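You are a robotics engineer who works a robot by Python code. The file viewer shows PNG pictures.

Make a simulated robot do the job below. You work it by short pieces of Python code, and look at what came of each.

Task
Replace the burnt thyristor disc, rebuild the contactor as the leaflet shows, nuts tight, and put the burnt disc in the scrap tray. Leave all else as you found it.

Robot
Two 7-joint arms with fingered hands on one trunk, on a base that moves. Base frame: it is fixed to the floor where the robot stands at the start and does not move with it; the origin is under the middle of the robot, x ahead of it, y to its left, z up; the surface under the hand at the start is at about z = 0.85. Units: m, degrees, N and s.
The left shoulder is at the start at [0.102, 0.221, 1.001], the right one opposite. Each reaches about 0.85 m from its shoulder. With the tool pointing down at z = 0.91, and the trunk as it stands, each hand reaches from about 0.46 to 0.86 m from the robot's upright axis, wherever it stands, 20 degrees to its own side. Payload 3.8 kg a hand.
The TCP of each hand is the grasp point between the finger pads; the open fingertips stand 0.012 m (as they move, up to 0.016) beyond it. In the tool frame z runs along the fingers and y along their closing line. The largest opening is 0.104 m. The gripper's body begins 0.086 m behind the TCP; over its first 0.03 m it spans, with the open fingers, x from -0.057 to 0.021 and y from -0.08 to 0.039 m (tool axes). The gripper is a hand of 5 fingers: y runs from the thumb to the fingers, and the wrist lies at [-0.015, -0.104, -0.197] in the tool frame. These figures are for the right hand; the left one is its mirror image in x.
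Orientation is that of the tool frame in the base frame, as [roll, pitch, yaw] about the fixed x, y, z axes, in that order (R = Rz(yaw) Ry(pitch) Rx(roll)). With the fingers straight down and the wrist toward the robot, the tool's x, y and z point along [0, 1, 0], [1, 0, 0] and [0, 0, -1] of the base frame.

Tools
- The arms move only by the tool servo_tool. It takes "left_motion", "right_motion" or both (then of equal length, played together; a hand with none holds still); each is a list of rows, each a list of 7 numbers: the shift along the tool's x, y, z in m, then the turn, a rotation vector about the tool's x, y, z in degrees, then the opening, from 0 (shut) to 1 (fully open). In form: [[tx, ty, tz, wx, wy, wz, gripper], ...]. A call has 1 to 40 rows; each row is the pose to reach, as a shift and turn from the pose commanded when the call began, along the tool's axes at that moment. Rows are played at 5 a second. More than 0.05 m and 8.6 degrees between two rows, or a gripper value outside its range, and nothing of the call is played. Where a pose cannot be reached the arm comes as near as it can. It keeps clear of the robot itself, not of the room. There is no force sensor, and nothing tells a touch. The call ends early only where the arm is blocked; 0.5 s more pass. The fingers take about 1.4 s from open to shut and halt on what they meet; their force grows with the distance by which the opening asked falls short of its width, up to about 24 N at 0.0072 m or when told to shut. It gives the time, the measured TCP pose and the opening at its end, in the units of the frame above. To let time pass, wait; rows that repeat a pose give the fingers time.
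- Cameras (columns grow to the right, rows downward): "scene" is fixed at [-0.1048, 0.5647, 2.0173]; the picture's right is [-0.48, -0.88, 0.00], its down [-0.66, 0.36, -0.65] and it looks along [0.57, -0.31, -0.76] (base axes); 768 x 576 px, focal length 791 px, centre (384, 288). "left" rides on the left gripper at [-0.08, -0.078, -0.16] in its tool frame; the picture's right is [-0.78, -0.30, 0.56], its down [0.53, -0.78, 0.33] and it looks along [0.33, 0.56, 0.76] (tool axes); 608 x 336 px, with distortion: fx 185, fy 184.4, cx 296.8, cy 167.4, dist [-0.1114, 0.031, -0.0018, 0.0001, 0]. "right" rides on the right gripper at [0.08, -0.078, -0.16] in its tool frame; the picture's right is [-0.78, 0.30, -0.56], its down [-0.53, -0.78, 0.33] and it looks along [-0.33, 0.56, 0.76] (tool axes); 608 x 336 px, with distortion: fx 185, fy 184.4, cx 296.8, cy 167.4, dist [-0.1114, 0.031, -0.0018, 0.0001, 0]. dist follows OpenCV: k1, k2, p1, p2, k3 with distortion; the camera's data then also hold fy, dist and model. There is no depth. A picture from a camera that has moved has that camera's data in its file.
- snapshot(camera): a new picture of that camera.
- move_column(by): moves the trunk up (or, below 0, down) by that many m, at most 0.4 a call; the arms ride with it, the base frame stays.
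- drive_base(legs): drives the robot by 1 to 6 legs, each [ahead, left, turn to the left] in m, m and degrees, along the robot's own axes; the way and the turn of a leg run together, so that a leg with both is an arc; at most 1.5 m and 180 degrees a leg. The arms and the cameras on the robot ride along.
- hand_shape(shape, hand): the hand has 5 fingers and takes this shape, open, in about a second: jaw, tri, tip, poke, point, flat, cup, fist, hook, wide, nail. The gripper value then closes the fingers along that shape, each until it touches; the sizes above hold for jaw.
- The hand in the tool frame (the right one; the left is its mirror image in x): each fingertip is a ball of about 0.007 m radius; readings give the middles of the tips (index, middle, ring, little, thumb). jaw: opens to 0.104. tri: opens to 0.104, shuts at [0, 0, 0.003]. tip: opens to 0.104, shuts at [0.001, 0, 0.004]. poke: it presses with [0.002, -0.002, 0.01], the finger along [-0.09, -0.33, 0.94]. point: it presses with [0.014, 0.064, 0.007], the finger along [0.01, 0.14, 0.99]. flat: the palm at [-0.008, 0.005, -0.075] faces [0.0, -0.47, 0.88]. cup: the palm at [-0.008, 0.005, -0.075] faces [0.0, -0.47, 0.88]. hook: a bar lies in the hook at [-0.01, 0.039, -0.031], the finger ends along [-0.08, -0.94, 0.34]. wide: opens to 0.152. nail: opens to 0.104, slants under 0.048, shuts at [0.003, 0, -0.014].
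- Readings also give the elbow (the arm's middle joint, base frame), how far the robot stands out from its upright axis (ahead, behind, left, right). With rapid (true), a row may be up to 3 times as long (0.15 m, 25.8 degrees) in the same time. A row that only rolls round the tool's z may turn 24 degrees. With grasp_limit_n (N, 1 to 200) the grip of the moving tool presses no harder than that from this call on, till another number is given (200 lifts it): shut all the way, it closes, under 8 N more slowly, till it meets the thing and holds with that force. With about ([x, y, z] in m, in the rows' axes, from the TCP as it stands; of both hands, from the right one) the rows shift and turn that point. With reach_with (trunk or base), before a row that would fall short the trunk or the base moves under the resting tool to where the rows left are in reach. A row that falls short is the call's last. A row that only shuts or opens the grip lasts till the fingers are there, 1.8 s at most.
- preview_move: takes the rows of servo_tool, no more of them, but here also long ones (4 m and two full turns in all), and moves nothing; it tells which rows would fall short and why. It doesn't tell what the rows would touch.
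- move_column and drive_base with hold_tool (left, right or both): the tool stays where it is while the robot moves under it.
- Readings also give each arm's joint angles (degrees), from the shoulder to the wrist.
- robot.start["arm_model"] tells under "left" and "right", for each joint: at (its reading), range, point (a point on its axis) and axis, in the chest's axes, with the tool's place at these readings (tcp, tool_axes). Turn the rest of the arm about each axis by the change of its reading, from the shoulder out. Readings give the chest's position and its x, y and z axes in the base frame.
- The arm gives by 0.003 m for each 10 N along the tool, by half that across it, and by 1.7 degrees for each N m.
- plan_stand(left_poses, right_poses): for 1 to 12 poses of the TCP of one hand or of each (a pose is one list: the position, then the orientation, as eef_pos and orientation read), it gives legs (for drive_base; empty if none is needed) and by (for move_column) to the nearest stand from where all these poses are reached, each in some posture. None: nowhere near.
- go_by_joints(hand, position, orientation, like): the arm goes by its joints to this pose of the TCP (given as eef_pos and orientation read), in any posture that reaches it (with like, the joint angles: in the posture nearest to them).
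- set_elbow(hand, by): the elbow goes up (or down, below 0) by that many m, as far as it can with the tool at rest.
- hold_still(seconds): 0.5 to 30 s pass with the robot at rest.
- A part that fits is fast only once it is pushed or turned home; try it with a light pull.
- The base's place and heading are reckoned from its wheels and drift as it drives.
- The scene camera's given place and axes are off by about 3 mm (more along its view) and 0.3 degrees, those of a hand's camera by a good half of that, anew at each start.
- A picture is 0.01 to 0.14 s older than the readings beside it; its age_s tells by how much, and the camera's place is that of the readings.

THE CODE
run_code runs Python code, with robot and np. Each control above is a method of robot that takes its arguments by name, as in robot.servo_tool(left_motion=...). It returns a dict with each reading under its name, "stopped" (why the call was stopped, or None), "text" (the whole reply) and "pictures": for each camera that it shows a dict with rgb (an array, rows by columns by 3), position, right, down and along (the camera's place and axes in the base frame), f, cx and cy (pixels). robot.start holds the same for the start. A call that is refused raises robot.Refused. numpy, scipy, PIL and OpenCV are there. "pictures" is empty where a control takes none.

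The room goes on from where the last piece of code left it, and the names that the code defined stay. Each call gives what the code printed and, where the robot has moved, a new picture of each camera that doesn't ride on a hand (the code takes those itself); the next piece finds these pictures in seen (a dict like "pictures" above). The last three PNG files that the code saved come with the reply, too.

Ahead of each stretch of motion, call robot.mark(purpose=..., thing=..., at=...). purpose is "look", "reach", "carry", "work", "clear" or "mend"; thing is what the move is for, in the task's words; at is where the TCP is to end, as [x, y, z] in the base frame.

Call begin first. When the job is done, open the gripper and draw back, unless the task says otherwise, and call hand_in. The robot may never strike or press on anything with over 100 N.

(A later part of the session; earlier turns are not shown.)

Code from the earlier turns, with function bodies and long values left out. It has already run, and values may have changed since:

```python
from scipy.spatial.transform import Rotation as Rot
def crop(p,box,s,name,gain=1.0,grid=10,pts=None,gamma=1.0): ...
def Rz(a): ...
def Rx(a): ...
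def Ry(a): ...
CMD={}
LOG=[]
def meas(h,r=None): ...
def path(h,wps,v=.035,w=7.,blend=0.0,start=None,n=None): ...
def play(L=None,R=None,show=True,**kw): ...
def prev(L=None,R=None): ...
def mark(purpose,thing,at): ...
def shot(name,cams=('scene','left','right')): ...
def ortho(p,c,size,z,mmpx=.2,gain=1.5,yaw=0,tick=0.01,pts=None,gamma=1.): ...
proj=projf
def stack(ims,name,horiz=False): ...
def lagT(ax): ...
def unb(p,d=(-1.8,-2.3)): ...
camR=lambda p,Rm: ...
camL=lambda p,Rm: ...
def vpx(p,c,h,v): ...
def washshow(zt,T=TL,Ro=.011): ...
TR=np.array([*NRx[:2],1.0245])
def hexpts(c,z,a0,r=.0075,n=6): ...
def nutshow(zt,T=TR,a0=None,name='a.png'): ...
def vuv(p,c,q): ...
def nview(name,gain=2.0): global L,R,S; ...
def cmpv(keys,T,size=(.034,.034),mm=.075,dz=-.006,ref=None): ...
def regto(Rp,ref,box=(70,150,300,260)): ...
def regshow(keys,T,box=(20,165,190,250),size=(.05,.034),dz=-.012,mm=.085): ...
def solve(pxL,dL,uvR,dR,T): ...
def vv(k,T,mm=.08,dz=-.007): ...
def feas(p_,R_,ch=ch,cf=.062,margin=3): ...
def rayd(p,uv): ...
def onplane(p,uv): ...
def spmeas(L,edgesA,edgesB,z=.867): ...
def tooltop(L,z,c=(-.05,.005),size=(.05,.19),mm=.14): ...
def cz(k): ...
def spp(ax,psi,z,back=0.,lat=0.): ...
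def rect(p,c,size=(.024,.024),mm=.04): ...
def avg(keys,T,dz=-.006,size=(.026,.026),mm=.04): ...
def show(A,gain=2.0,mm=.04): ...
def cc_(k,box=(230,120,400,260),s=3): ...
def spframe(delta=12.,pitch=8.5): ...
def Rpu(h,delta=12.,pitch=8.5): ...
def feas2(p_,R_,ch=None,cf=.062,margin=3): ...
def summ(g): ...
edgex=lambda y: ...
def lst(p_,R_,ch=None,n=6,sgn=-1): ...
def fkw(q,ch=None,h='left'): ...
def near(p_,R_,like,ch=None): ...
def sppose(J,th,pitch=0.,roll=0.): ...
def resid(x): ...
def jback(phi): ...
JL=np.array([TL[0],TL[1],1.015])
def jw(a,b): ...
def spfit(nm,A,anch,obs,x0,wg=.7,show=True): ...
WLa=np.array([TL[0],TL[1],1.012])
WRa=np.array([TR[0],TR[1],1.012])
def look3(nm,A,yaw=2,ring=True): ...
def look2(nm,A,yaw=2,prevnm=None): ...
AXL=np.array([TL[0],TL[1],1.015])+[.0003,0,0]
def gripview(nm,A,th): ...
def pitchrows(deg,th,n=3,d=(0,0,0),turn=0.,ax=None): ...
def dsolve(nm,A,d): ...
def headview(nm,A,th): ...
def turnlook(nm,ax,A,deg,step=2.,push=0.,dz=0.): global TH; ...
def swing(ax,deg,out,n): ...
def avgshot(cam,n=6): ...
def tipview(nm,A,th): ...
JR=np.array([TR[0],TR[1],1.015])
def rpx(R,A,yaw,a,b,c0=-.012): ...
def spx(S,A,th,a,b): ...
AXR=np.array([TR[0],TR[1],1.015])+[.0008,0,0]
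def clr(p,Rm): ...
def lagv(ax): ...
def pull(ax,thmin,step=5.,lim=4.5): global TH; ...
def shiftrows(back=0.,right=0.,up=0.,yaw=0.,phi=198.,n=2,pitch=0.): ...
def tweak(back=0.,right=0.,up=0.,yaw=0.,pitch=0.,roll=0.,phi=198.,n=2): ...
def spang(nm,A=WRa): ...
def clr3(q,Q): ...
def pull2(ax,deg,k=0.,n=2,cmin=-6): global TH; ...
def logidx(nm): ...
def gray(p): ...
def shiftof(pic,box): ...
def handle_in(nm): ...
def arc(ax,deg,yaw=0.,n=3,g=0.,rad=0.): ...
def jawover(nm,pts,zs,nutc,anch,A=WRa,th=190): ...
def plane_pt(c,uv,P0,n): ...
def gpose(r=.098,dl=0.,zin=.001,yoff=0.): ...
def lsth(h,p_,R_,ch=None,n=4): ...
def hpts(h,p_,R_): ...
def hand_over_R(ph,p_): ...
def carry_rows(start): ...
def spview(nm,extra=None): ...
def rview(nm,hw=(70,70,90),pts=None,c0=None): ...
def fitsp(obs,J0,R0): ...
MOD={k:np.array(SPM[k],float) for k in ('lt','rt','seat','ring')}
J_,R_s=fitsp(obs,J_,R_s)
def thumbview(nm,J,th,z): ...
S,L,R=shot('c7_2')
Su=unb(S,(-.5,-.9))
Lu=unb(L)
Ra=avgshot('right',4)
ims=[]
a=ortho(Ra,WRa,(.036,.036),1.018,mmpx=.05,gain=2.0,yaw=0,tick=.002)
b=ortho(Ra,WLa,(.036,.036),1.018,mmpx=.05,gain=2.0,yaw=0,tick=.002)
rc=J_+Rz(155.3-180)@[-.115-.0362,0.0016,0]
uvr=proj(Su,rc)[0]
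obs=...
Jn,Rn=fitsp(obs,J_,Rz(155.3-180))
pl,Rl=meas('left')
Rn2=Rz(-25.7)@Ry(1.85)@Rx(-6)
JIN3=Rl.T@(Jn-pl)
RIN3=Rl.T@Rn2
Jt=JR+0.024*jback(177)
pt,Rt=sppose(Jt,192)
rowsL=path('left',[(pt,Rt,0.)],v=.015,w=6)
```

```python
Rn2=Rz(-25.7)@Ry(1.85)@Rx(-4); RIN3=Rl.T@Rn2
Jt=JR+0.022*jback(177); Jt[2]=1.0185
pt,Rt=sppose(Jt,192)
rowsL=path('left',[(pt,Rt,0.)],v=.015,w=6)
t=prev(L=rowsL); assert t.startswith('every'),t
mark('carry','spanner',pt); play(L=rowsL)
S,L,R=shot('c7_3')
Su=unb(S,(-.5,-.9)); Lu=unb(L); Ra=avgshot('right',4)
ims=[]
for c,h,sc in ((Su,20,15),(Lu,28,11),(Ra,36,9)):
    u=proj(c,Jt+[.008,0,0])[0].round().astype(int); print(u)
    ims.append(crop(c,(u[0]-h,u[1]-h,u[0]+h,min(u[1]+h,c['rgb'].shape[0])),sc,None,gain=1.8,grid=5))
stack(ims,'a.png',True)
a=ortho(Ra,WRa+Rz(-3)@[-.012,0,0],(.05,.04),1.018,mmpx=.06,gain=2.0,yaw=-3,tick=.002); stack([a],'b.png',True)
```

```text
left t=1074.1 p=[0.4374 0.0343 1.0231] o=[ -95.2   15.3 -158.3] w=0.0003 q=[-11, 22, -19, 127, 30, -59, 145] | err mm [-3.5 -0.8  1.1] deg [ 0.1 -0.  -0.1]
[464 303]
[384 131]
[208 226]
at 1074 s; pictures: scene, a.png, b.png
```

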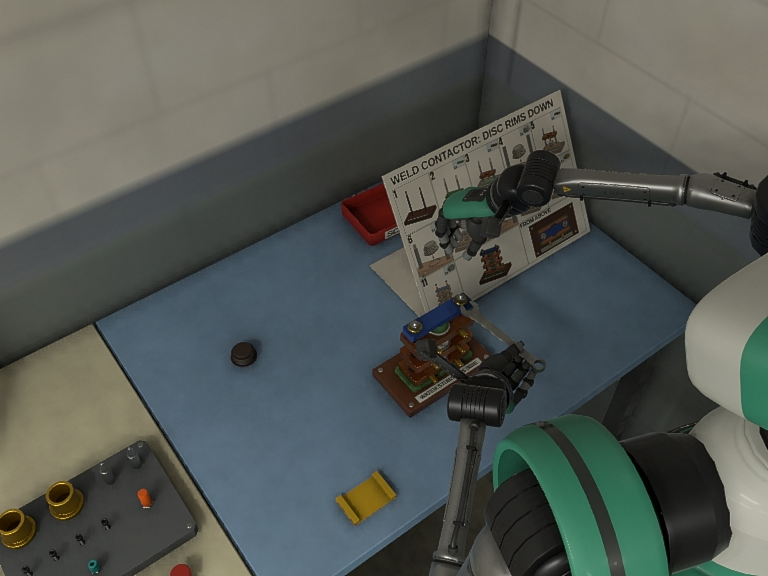

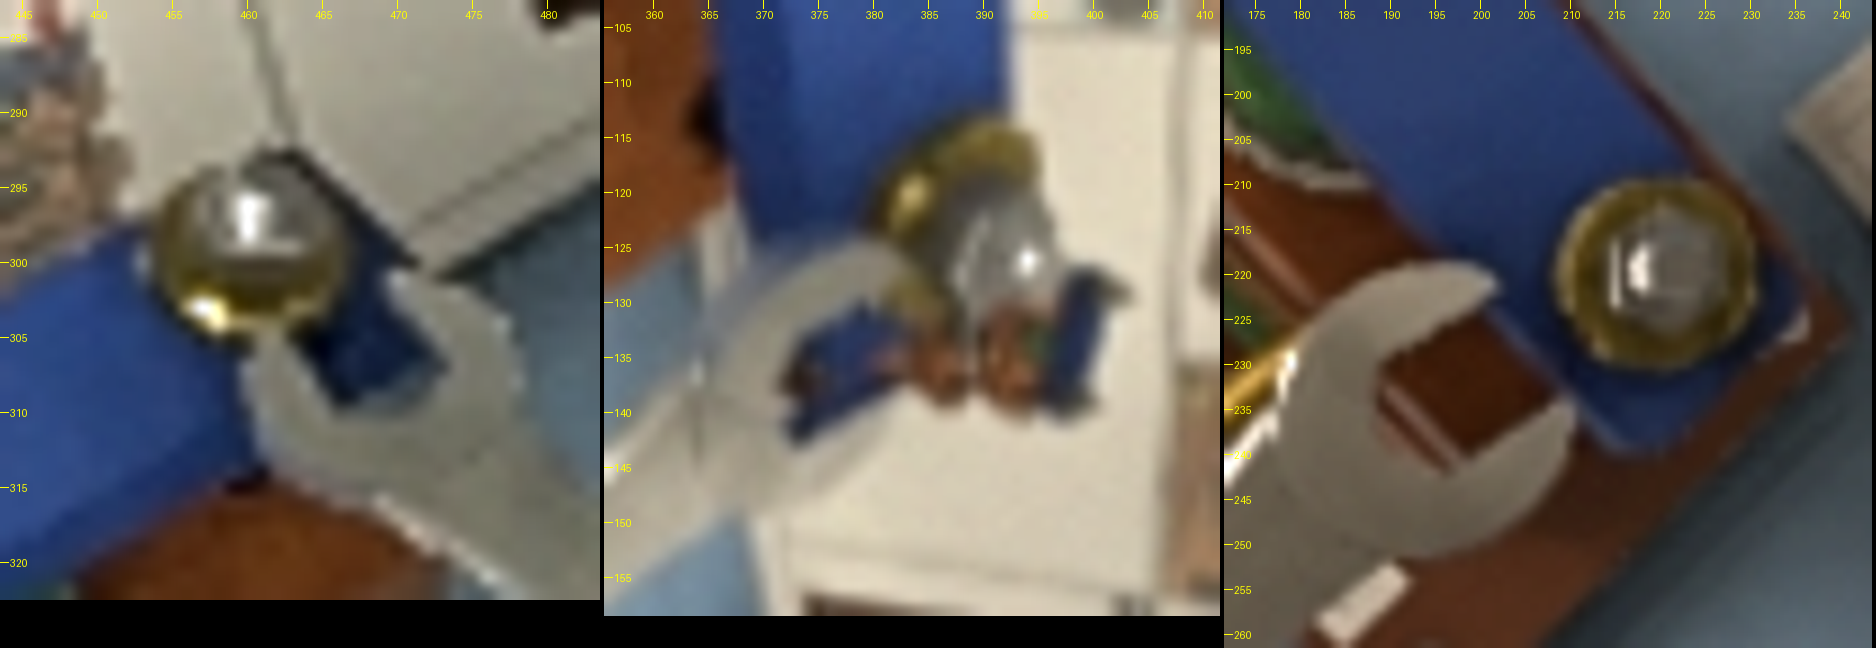

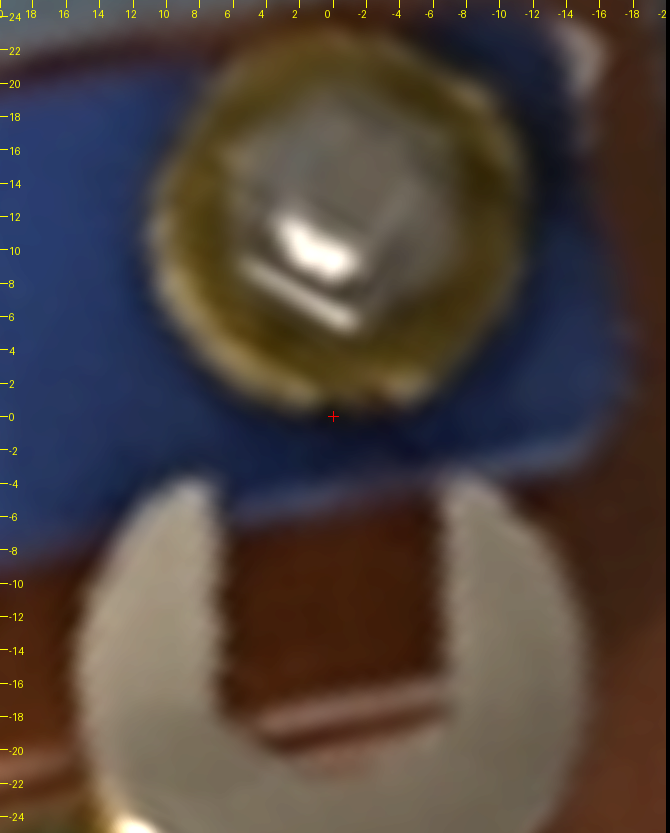

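```python
jawover('c7_3',[(8.3,-10.7),(-5.3,-10.4),(8.3,-25),(-5.3,-25)],[1.018,1.021,1.024],(0.9,5.3),(393,126),WRa,192)
obs=[('lt',Su,(462.3,304.3)),('rt',Su,(469.2,300.7)),('seat',Su,(470.5,309.3)),
     ('lt',Lu,(383,127)),('rt',Lu,(382.5,137.5)),('seat',Lu,(371.3,137.3)),
     ('lt',Ra,(201.8,221.5)),('rt',Ra,(209.5,234.3)),('seat',Ra,(190.5,237.8))]
u=proj(Su,Jt+Rz(12)@[-.151,0,.0045])[0]; print(u)
stack([crop(Su,(500,335,560,385),14,None,gain=1.8,grid=5)],'a.png',True)
Jn,Rn=fitsp(obs,Jt,Rz(12)); print(Jn,Rot.from_matrix(Rn).as_euler('xyz',degrees=True))
print(proj(Lu,TR),proj(Su,TR),proj(Ra,TR))
```

```text
[536.42   362.4428]
res [-1.   0.9 -0.3  1.3 -0.5  1.6  0.5 -0.1  0.5  0.1 -0.   1.5  1.   0.5  0.6 -0.2 -0.4 -0.1]
[0.5446 0.0515 1.016 ] [-5.0525 -0.293  11.0698]
[[397.7806 127.9862]] [[460.3839 294.9215]] [[221.4161 218.585 ]]
at 1074 s; pictures: b.png, a.png
```

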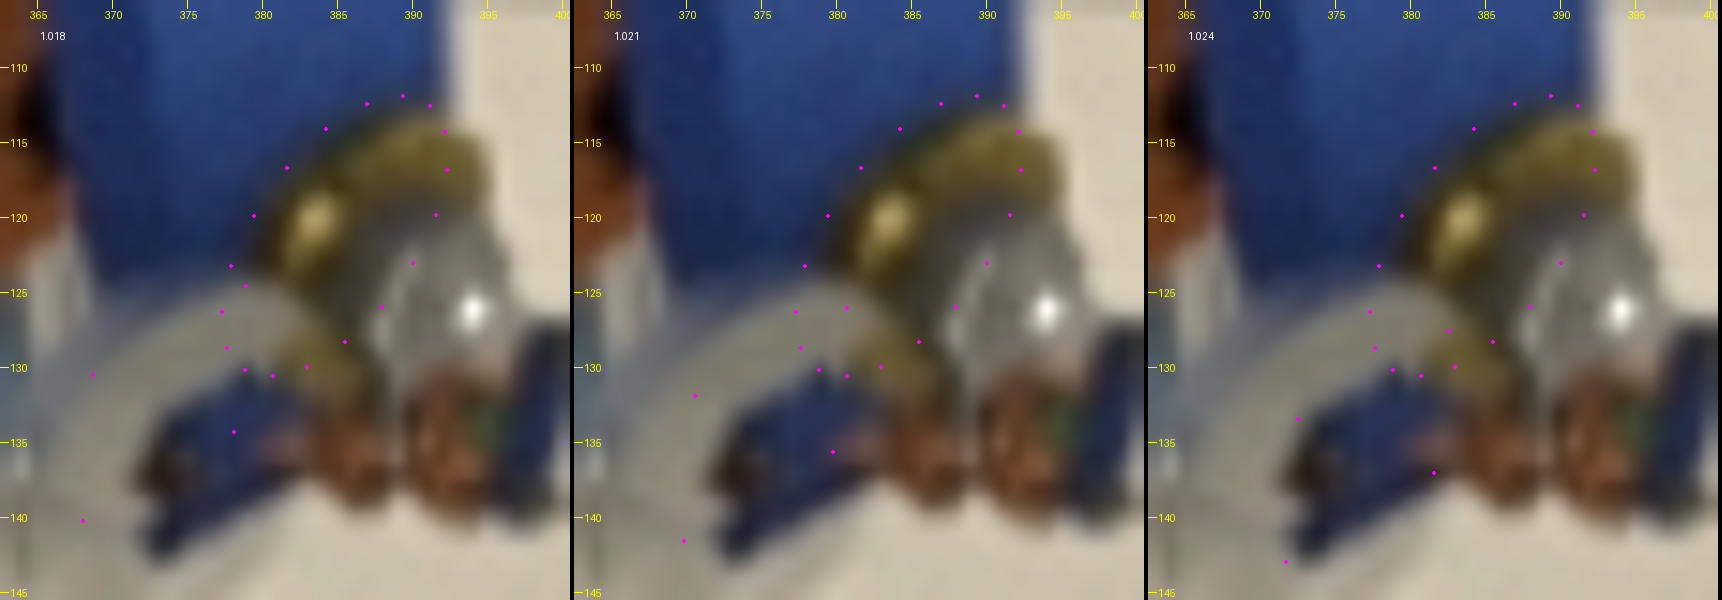

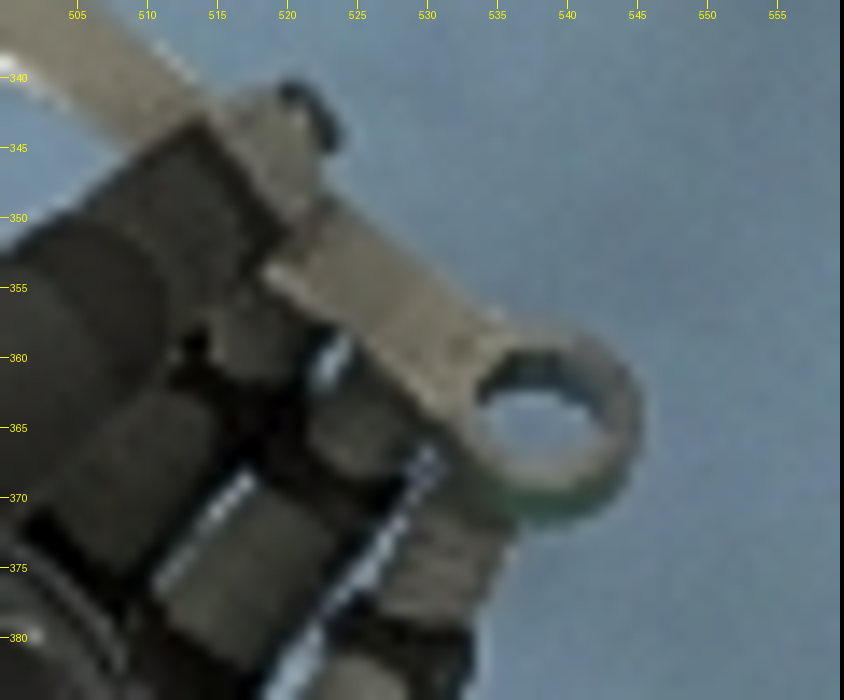

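```python
rows=tweak(back=-.008,right=.0004,up=-.0015,phi=177,n=2)
mark('reach','right nut',rows[-1][0]); play(L=rows)
S,L,R=tipview('c7_4',WRa,192)
```

```text
left t=1075.0 p=[0.4463 0.0351 1.0204] o=[ -95.3   15.3 -158.4] w=0.0003 q=[-10, 22, -19, 126, 30, -59, 144] | err mm [-2.6  0.9 -0.1] deg [ 0.2  0.  -0.2]
[[-0.0037, 0.0079, 0.0042], [0.0115, 0.0044, 0.0035], [0.0275, 0.0014, -0.0007], [0.0427, 0.0045, -0.0122], [-0.0002, -0.0058, 0.0019]]
at 1075 s; pictures: scene, a.png
```

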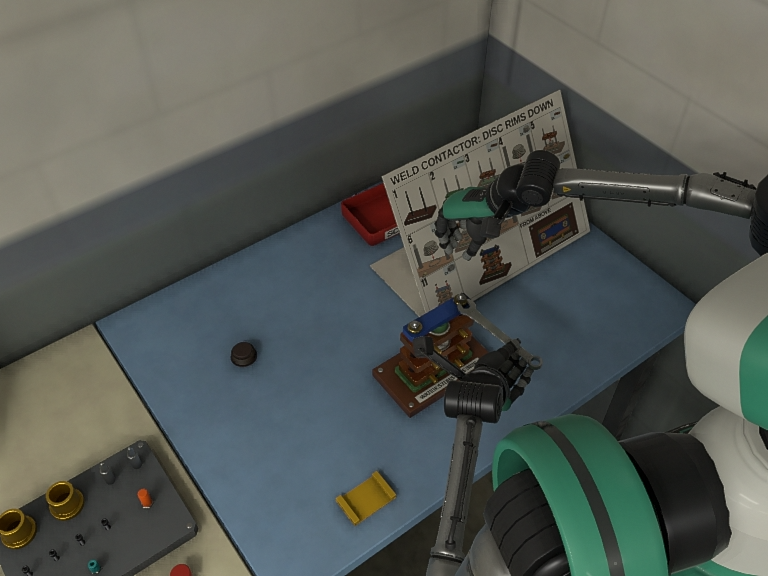

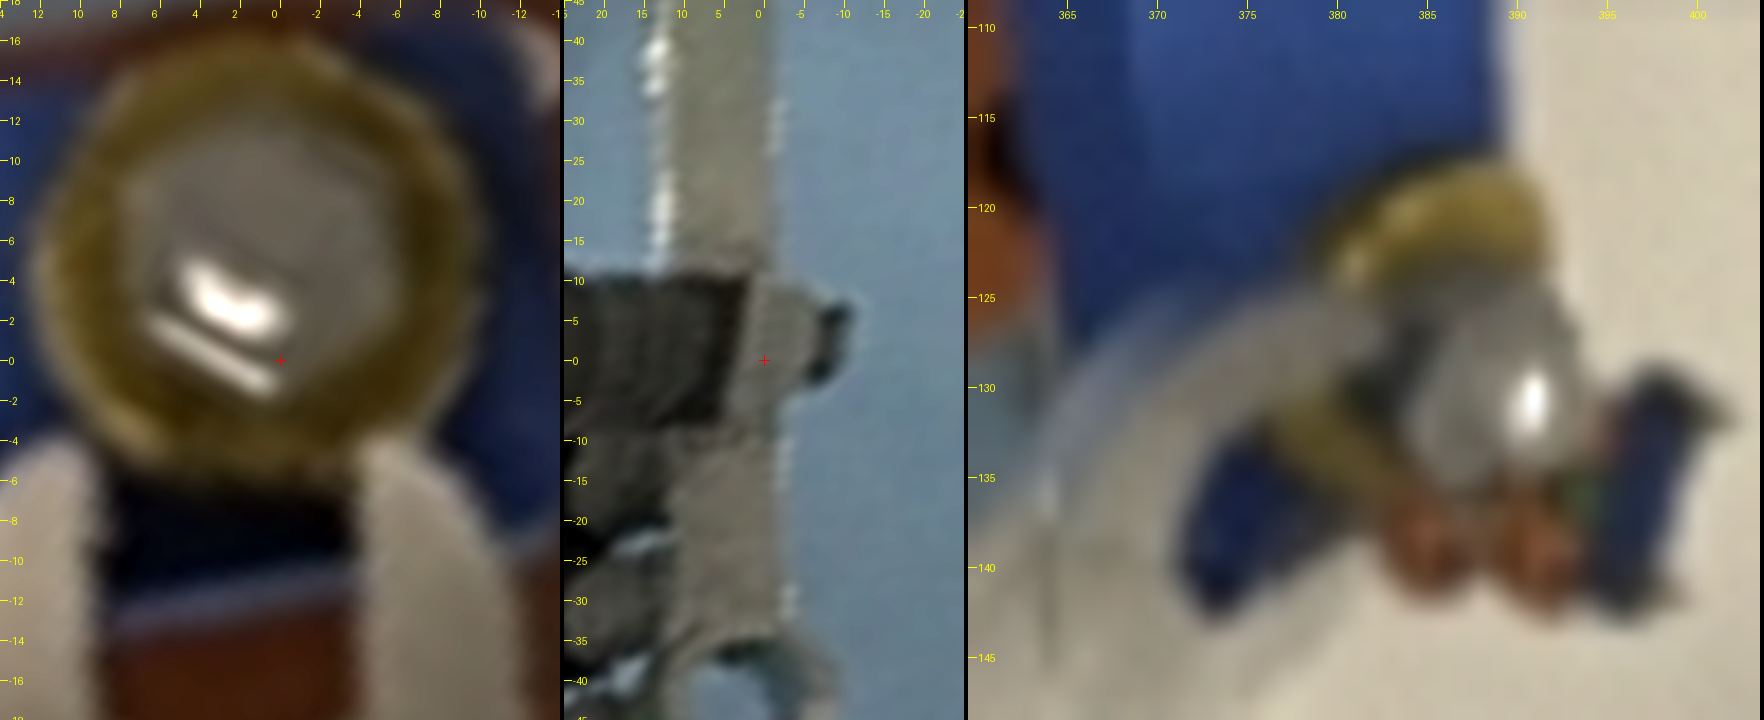

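```python
rows=tweak(back=-.003,yaw=-.75,phi=177,n=2)
mark('reach','right nut',rows[-1][0]); play(L=rows)
S,L,R=tipview('c7_5',WRa,192)
```

```text
left t=1075.9 p=[0.449  0.0349 1.0212] o=[ -95.2   15.2 -159. ] w=0.0003 q=[-9, 22, -18, 125, 32, -60, 143] | err mm [-2.9  0.8  0.7] deg [ 0.1  0.1 -0.1]
[[-0.0037, 0.0079, 0.0042], [0.0111, 0.0047, 0.0045], [0.0275, 0.0013, 0.0001], [0.0427, 0.0045, -0.0122], [-0.0002, -0.0058, 0.0019]]
at 1076 s; pictures: scene, a.png
```

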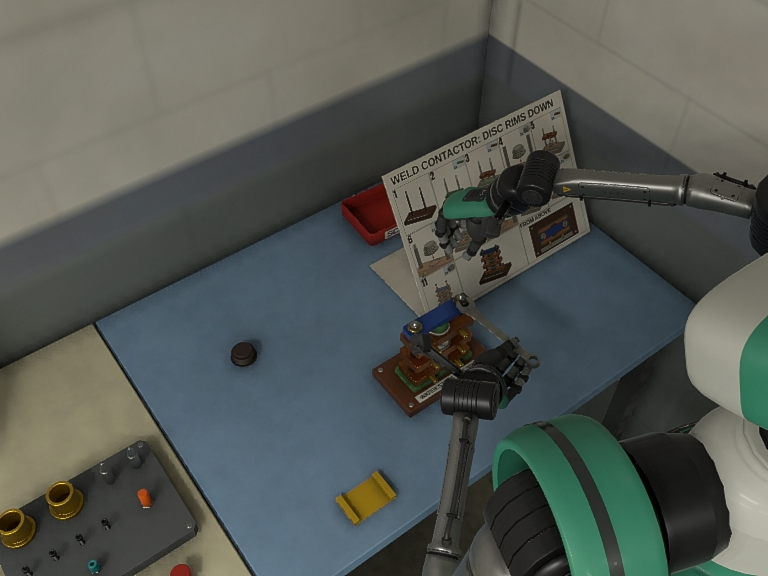

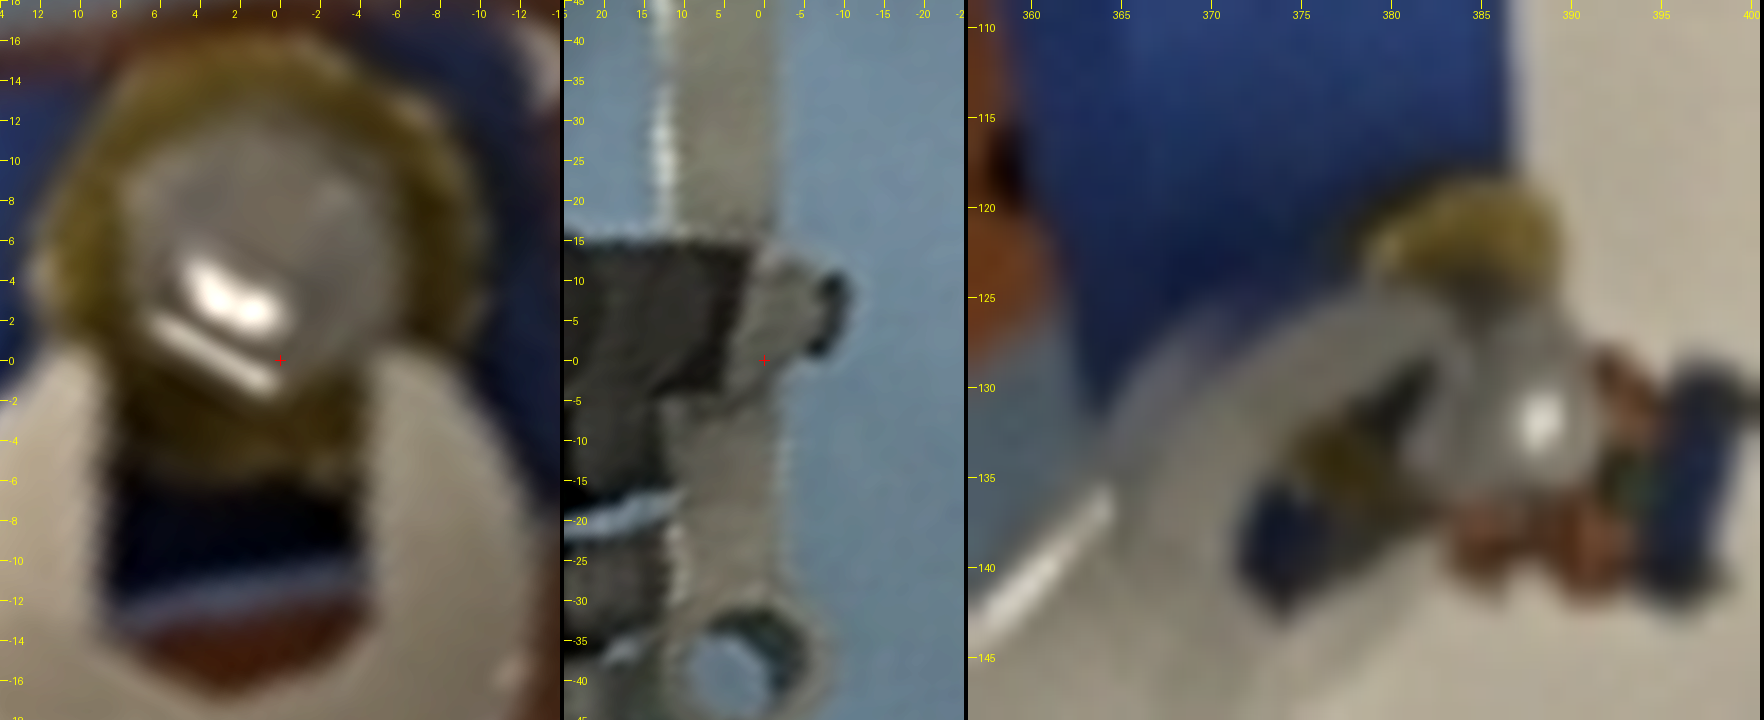

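```python
rows=tweak(yaw=-.5,phi=177,n=1)+tweak(back=-.0025,yaw=-.5,phi=177,n=1)
mark('reach','right nut',rows[-1][0]); play(L=rows)
S,L,R=tipview('c7_6',WRa,192)
```

```text
left t=1076.7 p=[0.4508 0.0341 1.0202] o=[ -95.3   15.1 -159.7] w=0.0003 q=[-8, 23, -18, 124, 33, -60, 143] | err mm [-3.6  0.1 -0.3] deg [ 0.1  0.2 -0.2]
[[-0.0037, 0.0079, 0.0042], [0.0111, 0.0047, 0.0045], [0.0275, 0.0013, 0.0001], [0.0427, 0.0045, -0.0122], [-0.0002, -0.0058, 0.0019]]
at 1077 s; pictures: scene, a.png
```

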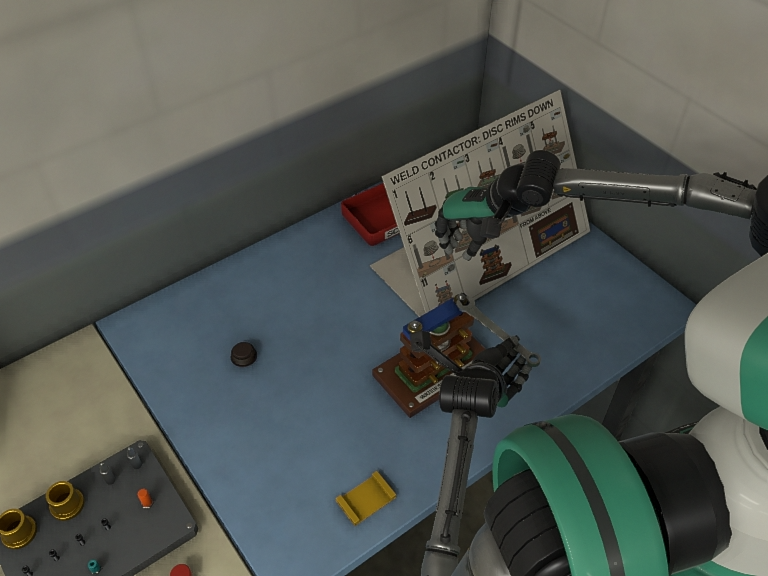

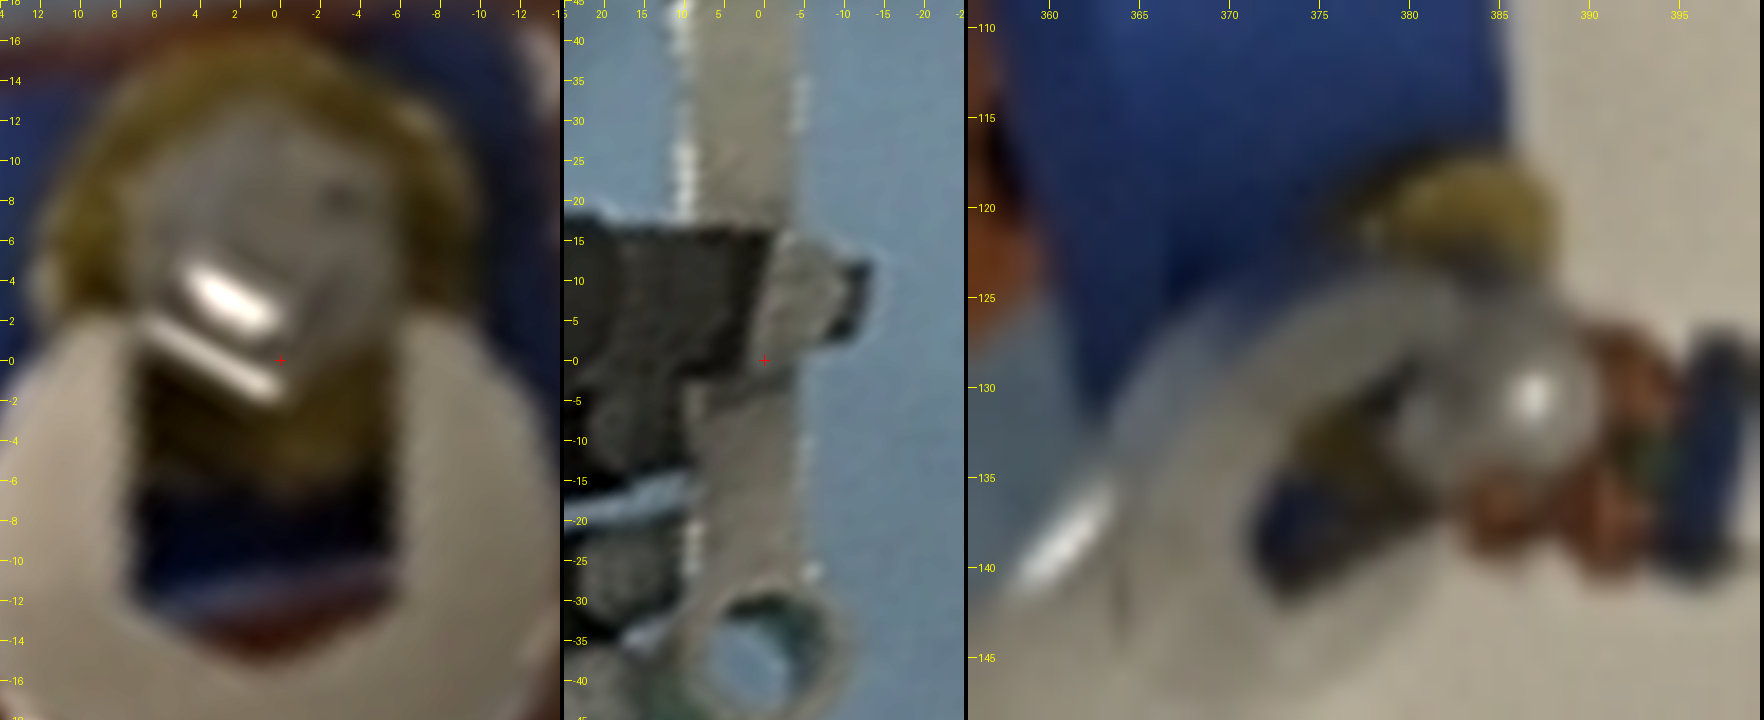

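```python
rows=tweak(back=-.003,yaw=.12,phi=177,n=2)
mark('reach','right nut',rows[-1][0]); play(L=rows)
S,L,R=tipview('c7_7',WRa,192)
```

```text
left t=1077.5 p=[0.4557 0.0334 1.0214] o=[ -95.3   15.1 -159.6] w=0.0003 q=[-7, 22, -18, 124, 33, -60, 142] | err mm [-1.6 -0.4  0.9] deg [ 0.1  0.2 -0.3]
[[-0.0037, 0.0079, 0.0042], [0.0094, 0.0045, 0.0036], [0.0275, 0.0013, 0.0001], [0.0427, 0.0045, -0.0122], [-0.0002, -0.0058, 0.0019]]
at 1078 s; pictures: scene, a.png
```

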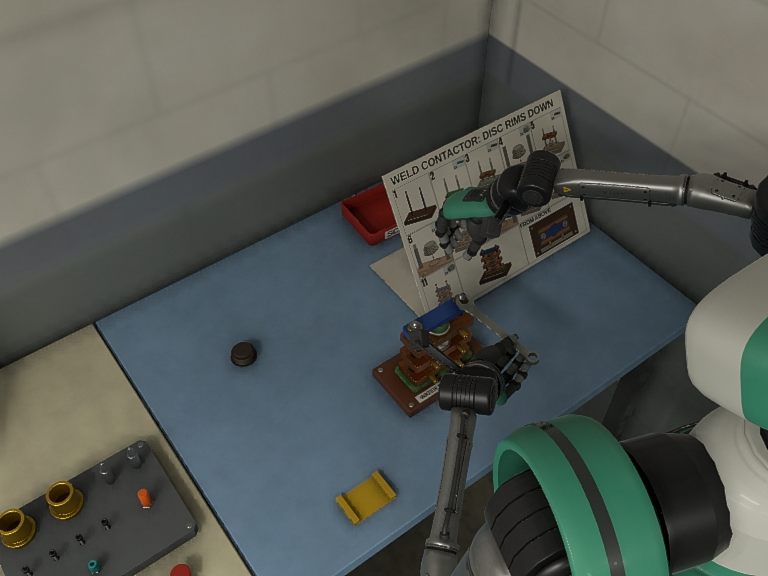

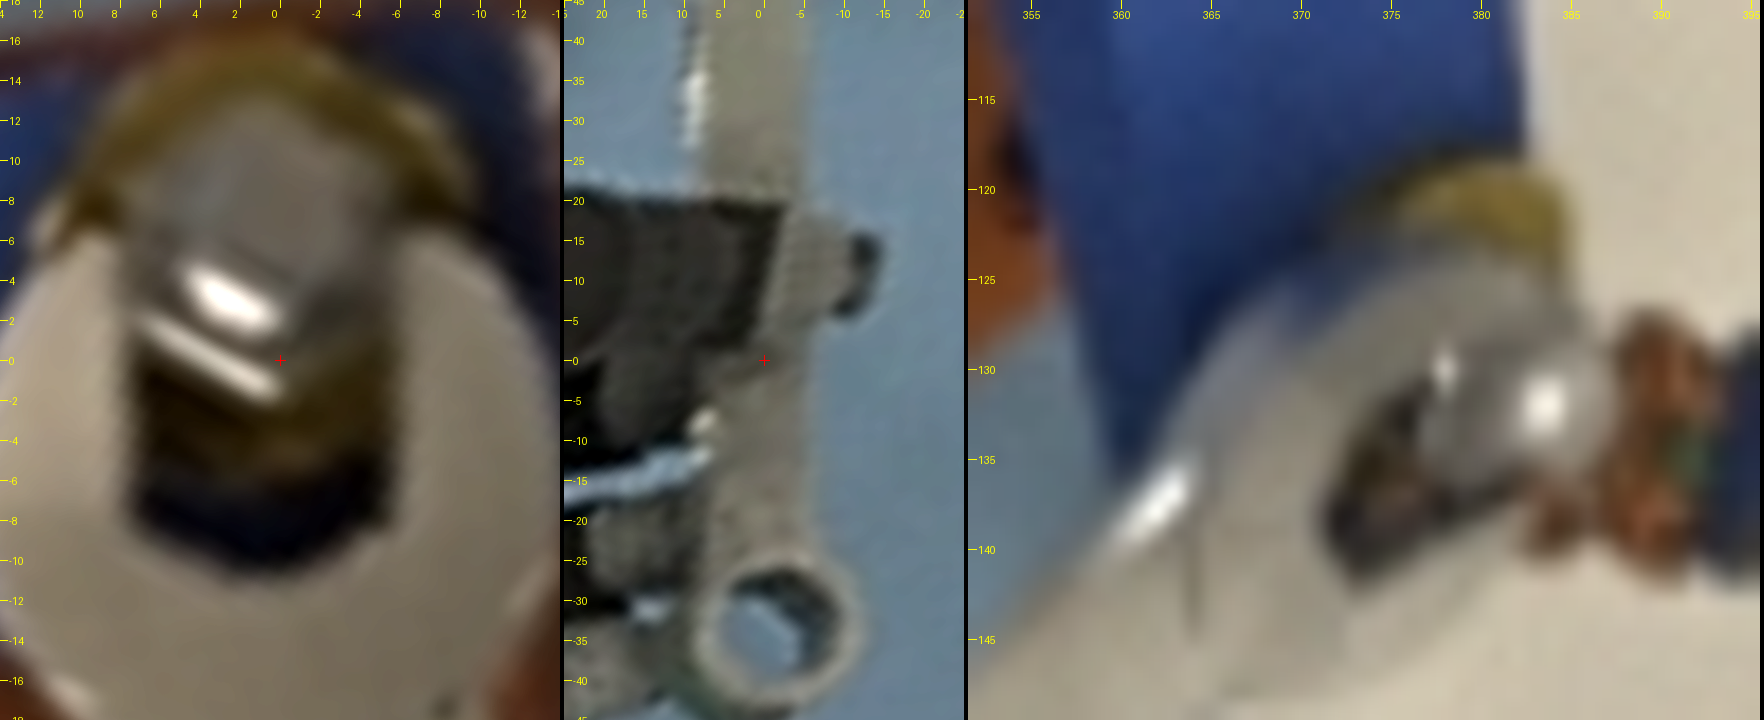

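```python
rows=tweak(back=-.0085,up=-.003,pitch=0.5,phi=177,n=3)
mark('reach','right nut',rows[-1][0]); play(L=rows)
S,L,R=headview('c7_8',WRa,192); print(lagT(AXR))
```

```text
left t=1078.6 p=[0.463  0.0329 1.0172] o=[ -95.3   15.  -159.7] w=0.0003 q=[-6, 22, -18, 122, 34, -60, 142] | err mm [-2.8 -0.5 -0.3] deg [ 0.2 -0.2 -0.4]
[[-0.0037, 0.0076, 0.0041], [0.0115, 0.0048, 0.0049], [0.0275, 0.0013, 0.0001], [0.0427, 0.0045, -0.0122], [0.0002, -0.007, 0.0027]]
[[-101.7, 2.2, -1.5], [-116.8, -1.0, -2.8], [-133.7, 1.0, -3.2], [-149.5, 11.4, -9.1], [-109.2, 1.2, 11.6]]
lag tang -0.0 rad 2.9 z -0.3
at 1079 s; pictures: scene, a.png, b.png
```

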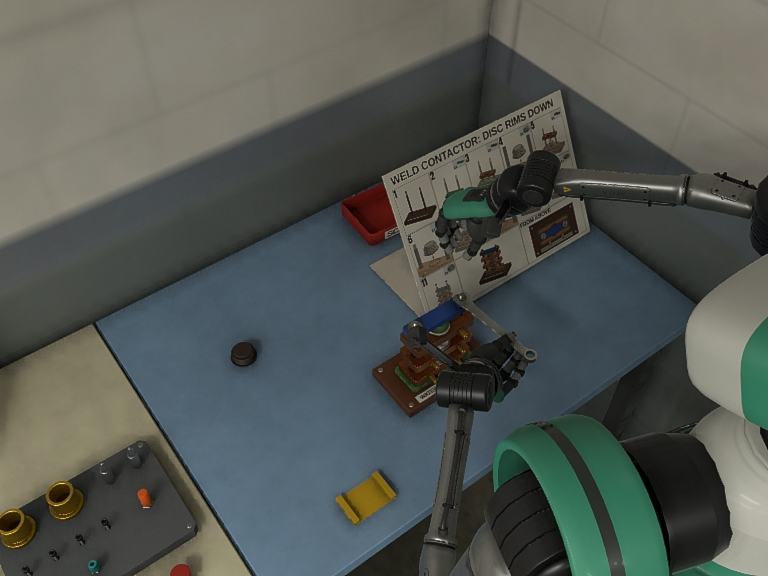

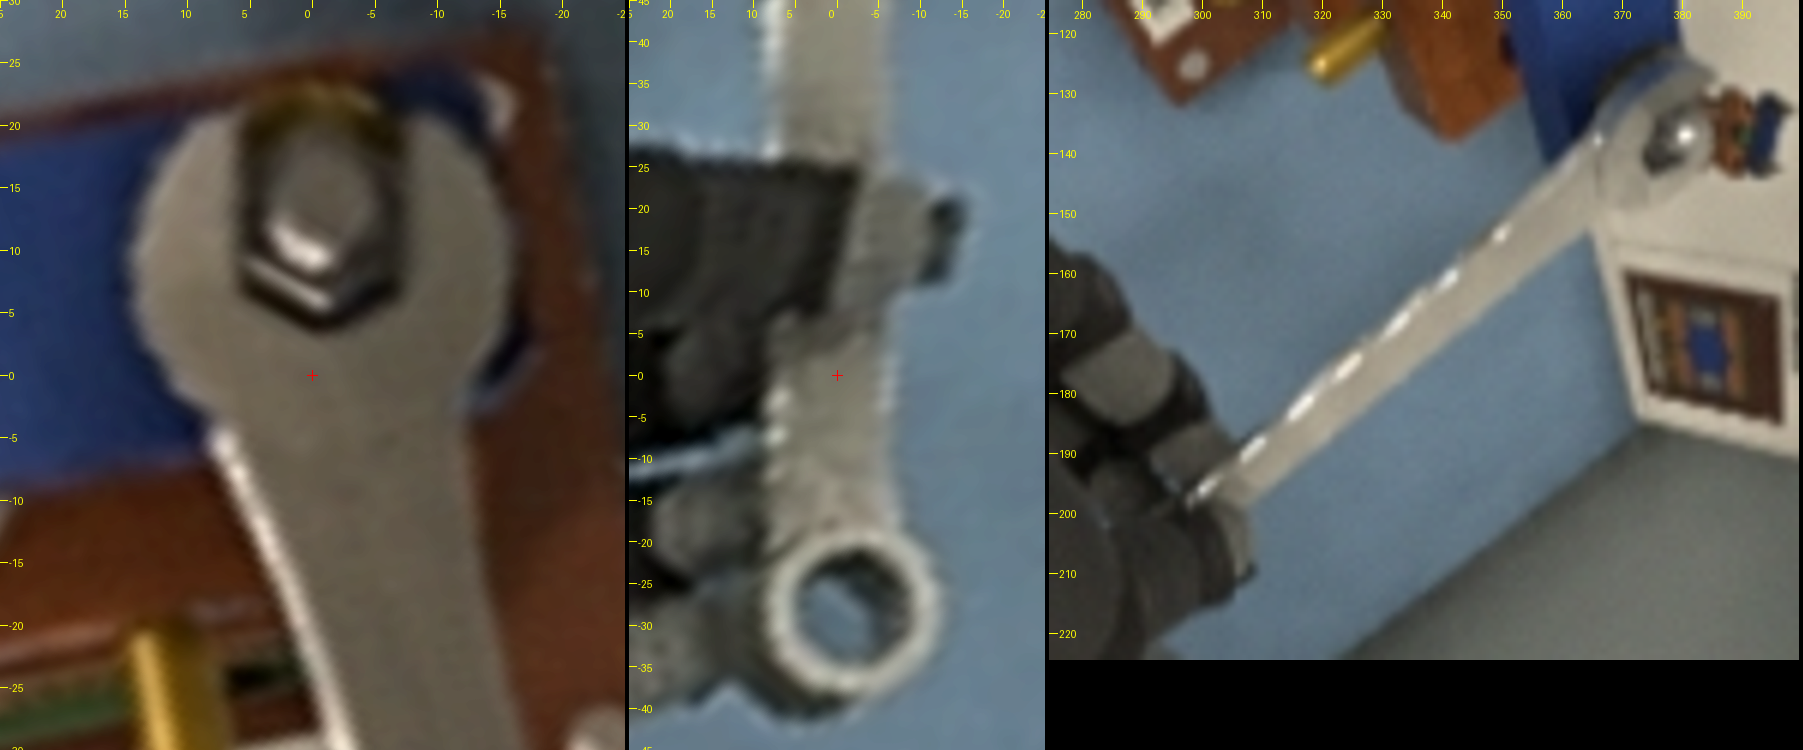

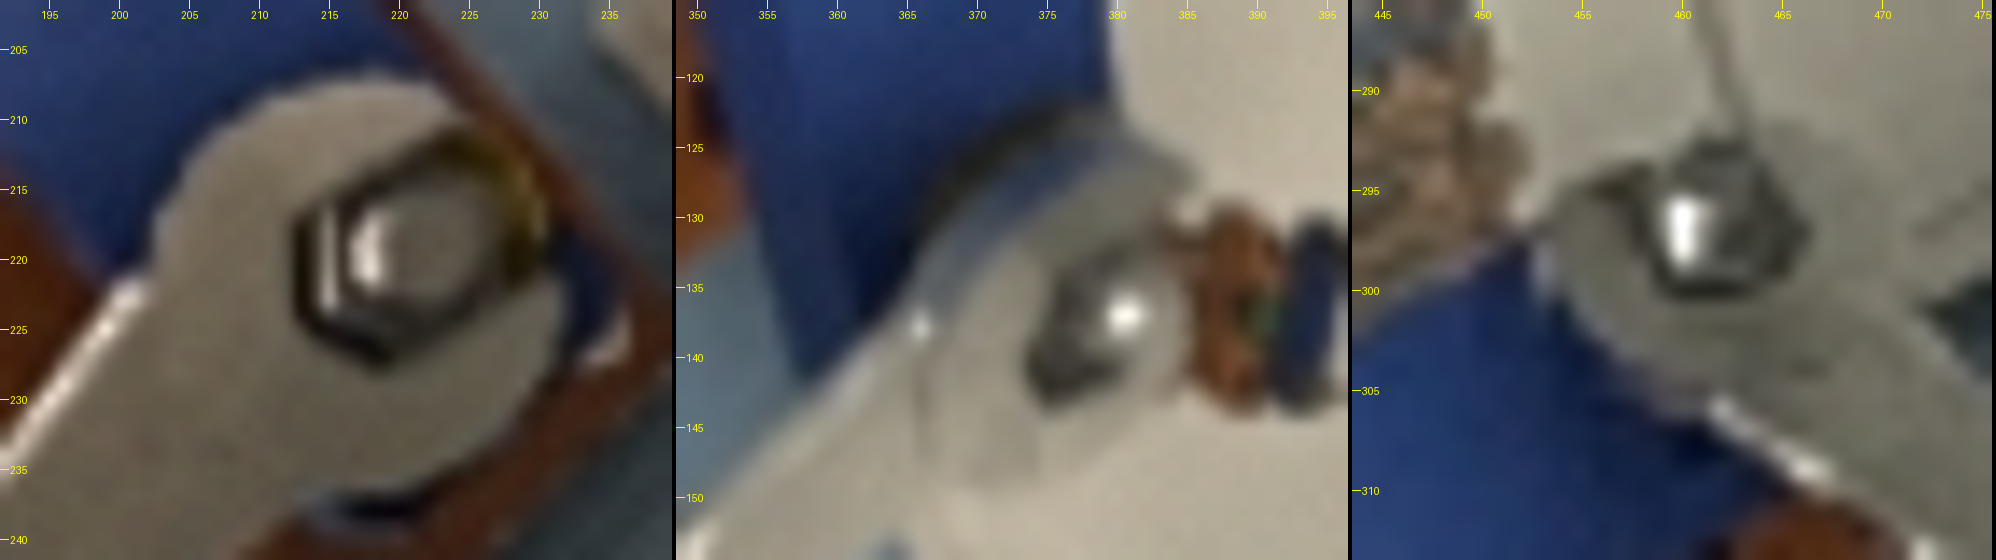

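```python
rows=tweak(back=-.0015,phi=177,n=1)
p,Rm,_=rows[-1]; tz=Rm[:,2].copy(); print(tz); tz[2]=0; tz/=np.linalg.norm(tz)
# keep the radius: slide along the handle's normal
nrm=jback(191+90)
rows+=[(p,Rm,.06)]*1+[(p+nrm*.004,Rm,.06),(p+nrm*.008,Rm,.06)]
t=prev(L=rows); assert t.startswith('every'),t
mark('reach','spanner',rows[-1][0]); play(L=rows)
S,L,R=headview('c7_9',WRa,192); print(lagT(AXR))
```

```text
[ 0.3734 -0.9235 -0.0875]
left t=1080.3 p=[0.4677 0.0263 1.0177] o=[ -95.3   15.2 -159.6] w=0.0072 q=[-5, 22, -20, 120, 33, -59, 142] | err mm [-1.2  0.9  0.2] deg [ 0.3 -0.4 -0.3]
[[-0.0043, 0.0109, 0.0031], [0.0117, 0.0102, 0.0042], [0.0285, 0.0097, 0.0004], [0.0428, 0.013, -0.0127], [0.0008, -0.0097, 0.0023]]
[[-97.2, -3.7, -3.9], [-112.5, -7.1, -7.5], [-129.3, -5.8, -11.1], [-144.4, 5.4, -16.9], [-107.3, -6.3, 14.6]]
lag tang -1.1 rad 0.9 z 0.2
at 1080 s; pictures: scene, a.png, b.png
```

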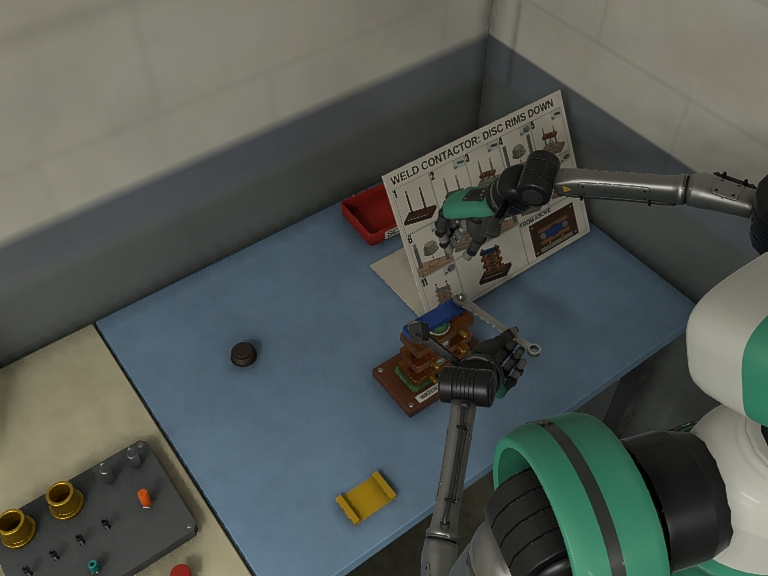

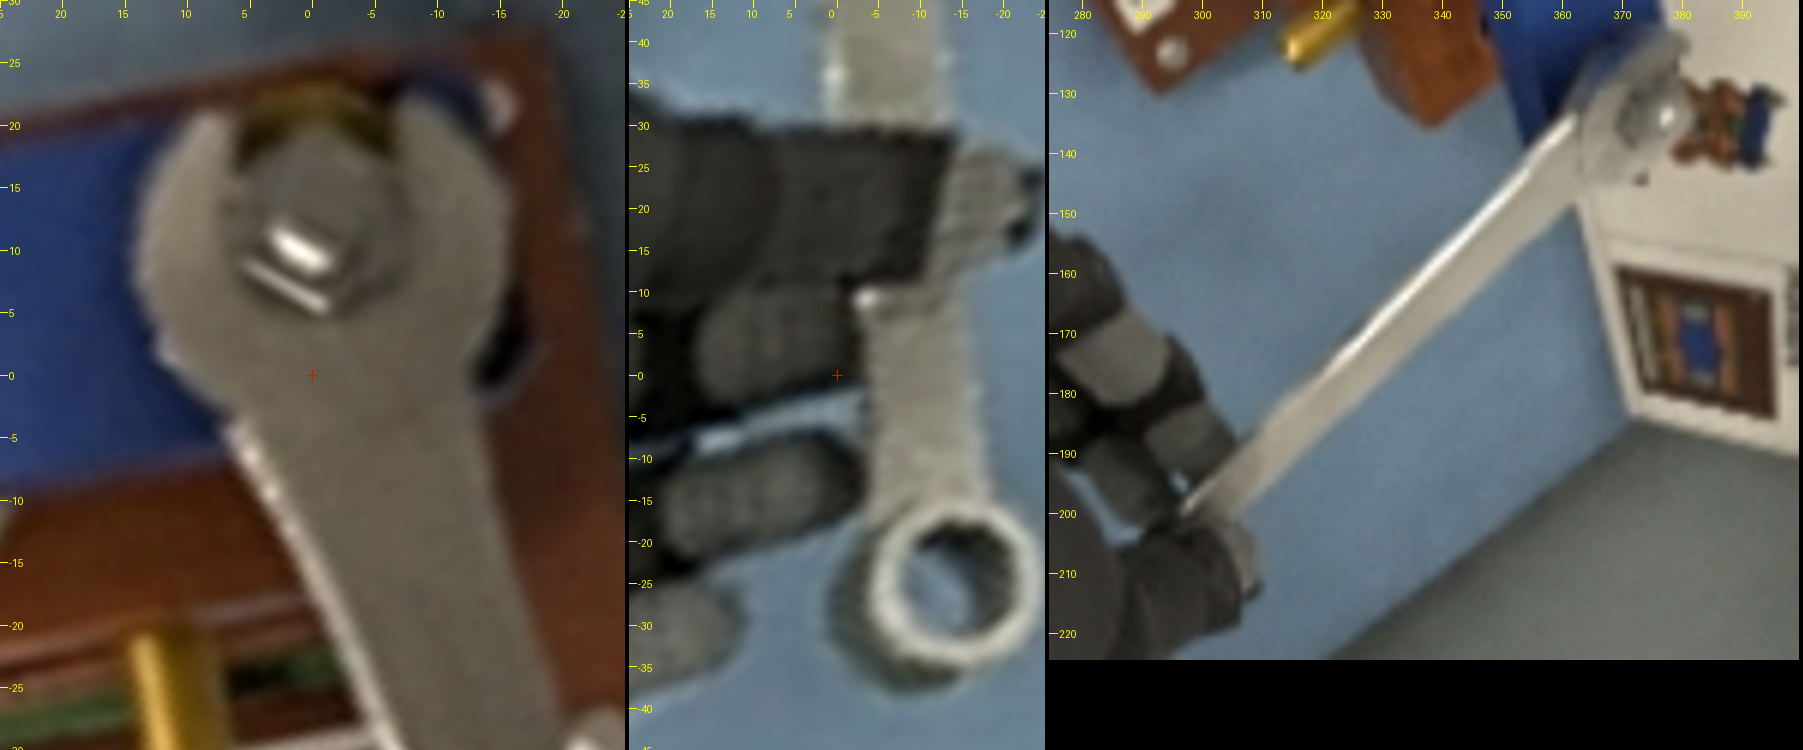

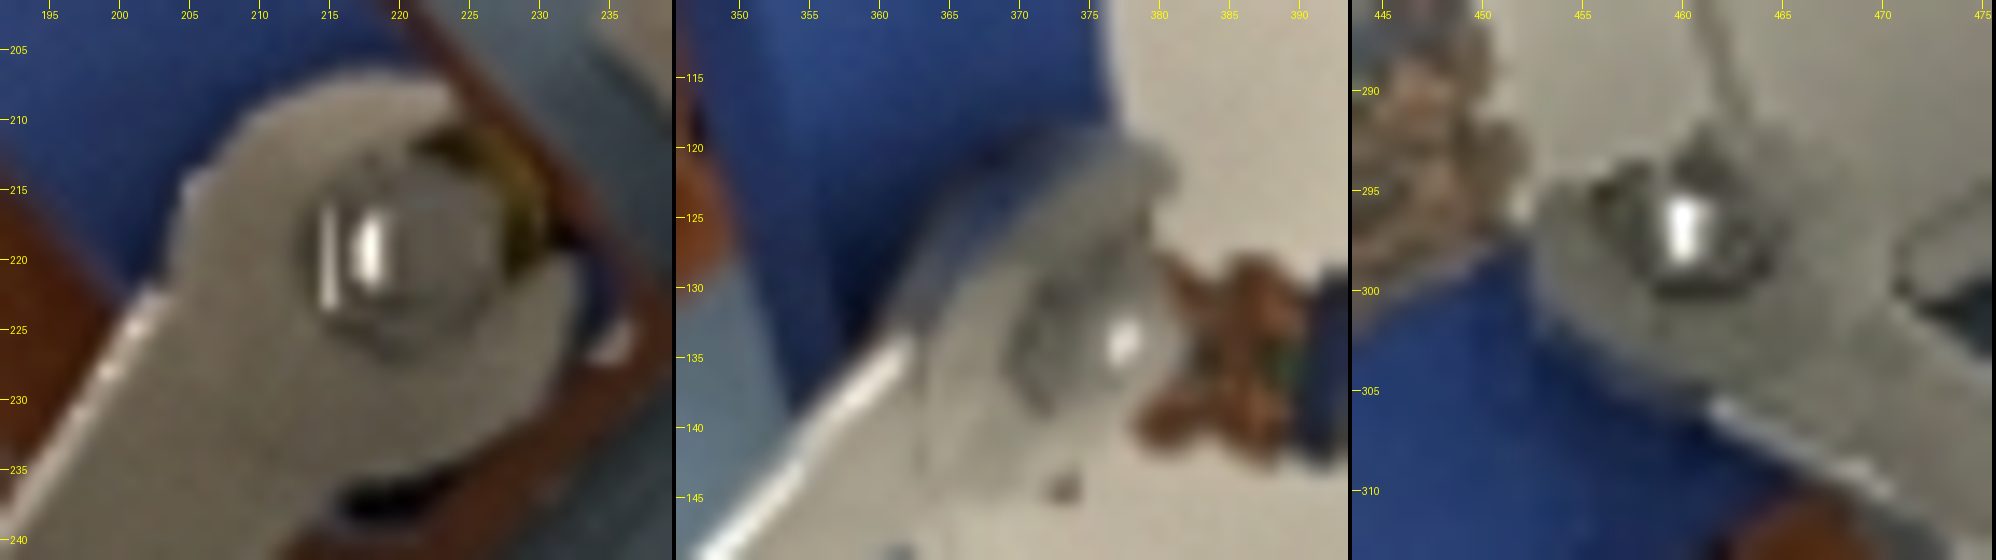

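```python
p,Rm=CMD['left']; nrm=jback(197+90)
rows=[(p+nrm*.004,Rm,.06),(p+nrm*.0075,Rm,.06)]
t=prev(L=rows); assert t.startswith('every'),t
mark('reach','spanner',rows[-1][0]); play(L=rows)
S,L,R=headview('c7_10',WRa,198); print(lagT(AXR))
```

```text
left t=1081.1 p=[0.4697 0.0188 1.0169] o=[ -95.3   15.1 -159.5] w=0.0061 q=[-4, 20, -20, 119, 32, -59, 142] | err mm [-1.4  0.6 -0.6] deg [ 0.2 -0.3 -0.2]
[[-0.0039, 0.0098, 0.0038], [0.0117, 0.0102, 0.0042], [0.0285, 0.0097, 0.0004], [0.0428, 0.013, -0.0127], [0.0001, -0.0102, 0.0025]]
[[-98.1, -2.1, -3.8], [-113.1, -3.1, -8.3], [-129.6, -0.1, -11.9], [-143.5, 12.7, -17.6], [-107.2, -3.0, 14.5]]
lag tang -0.9 rad 1.1 z -0.6
at 1081 s; pictures: scene, a.png, b.png
```

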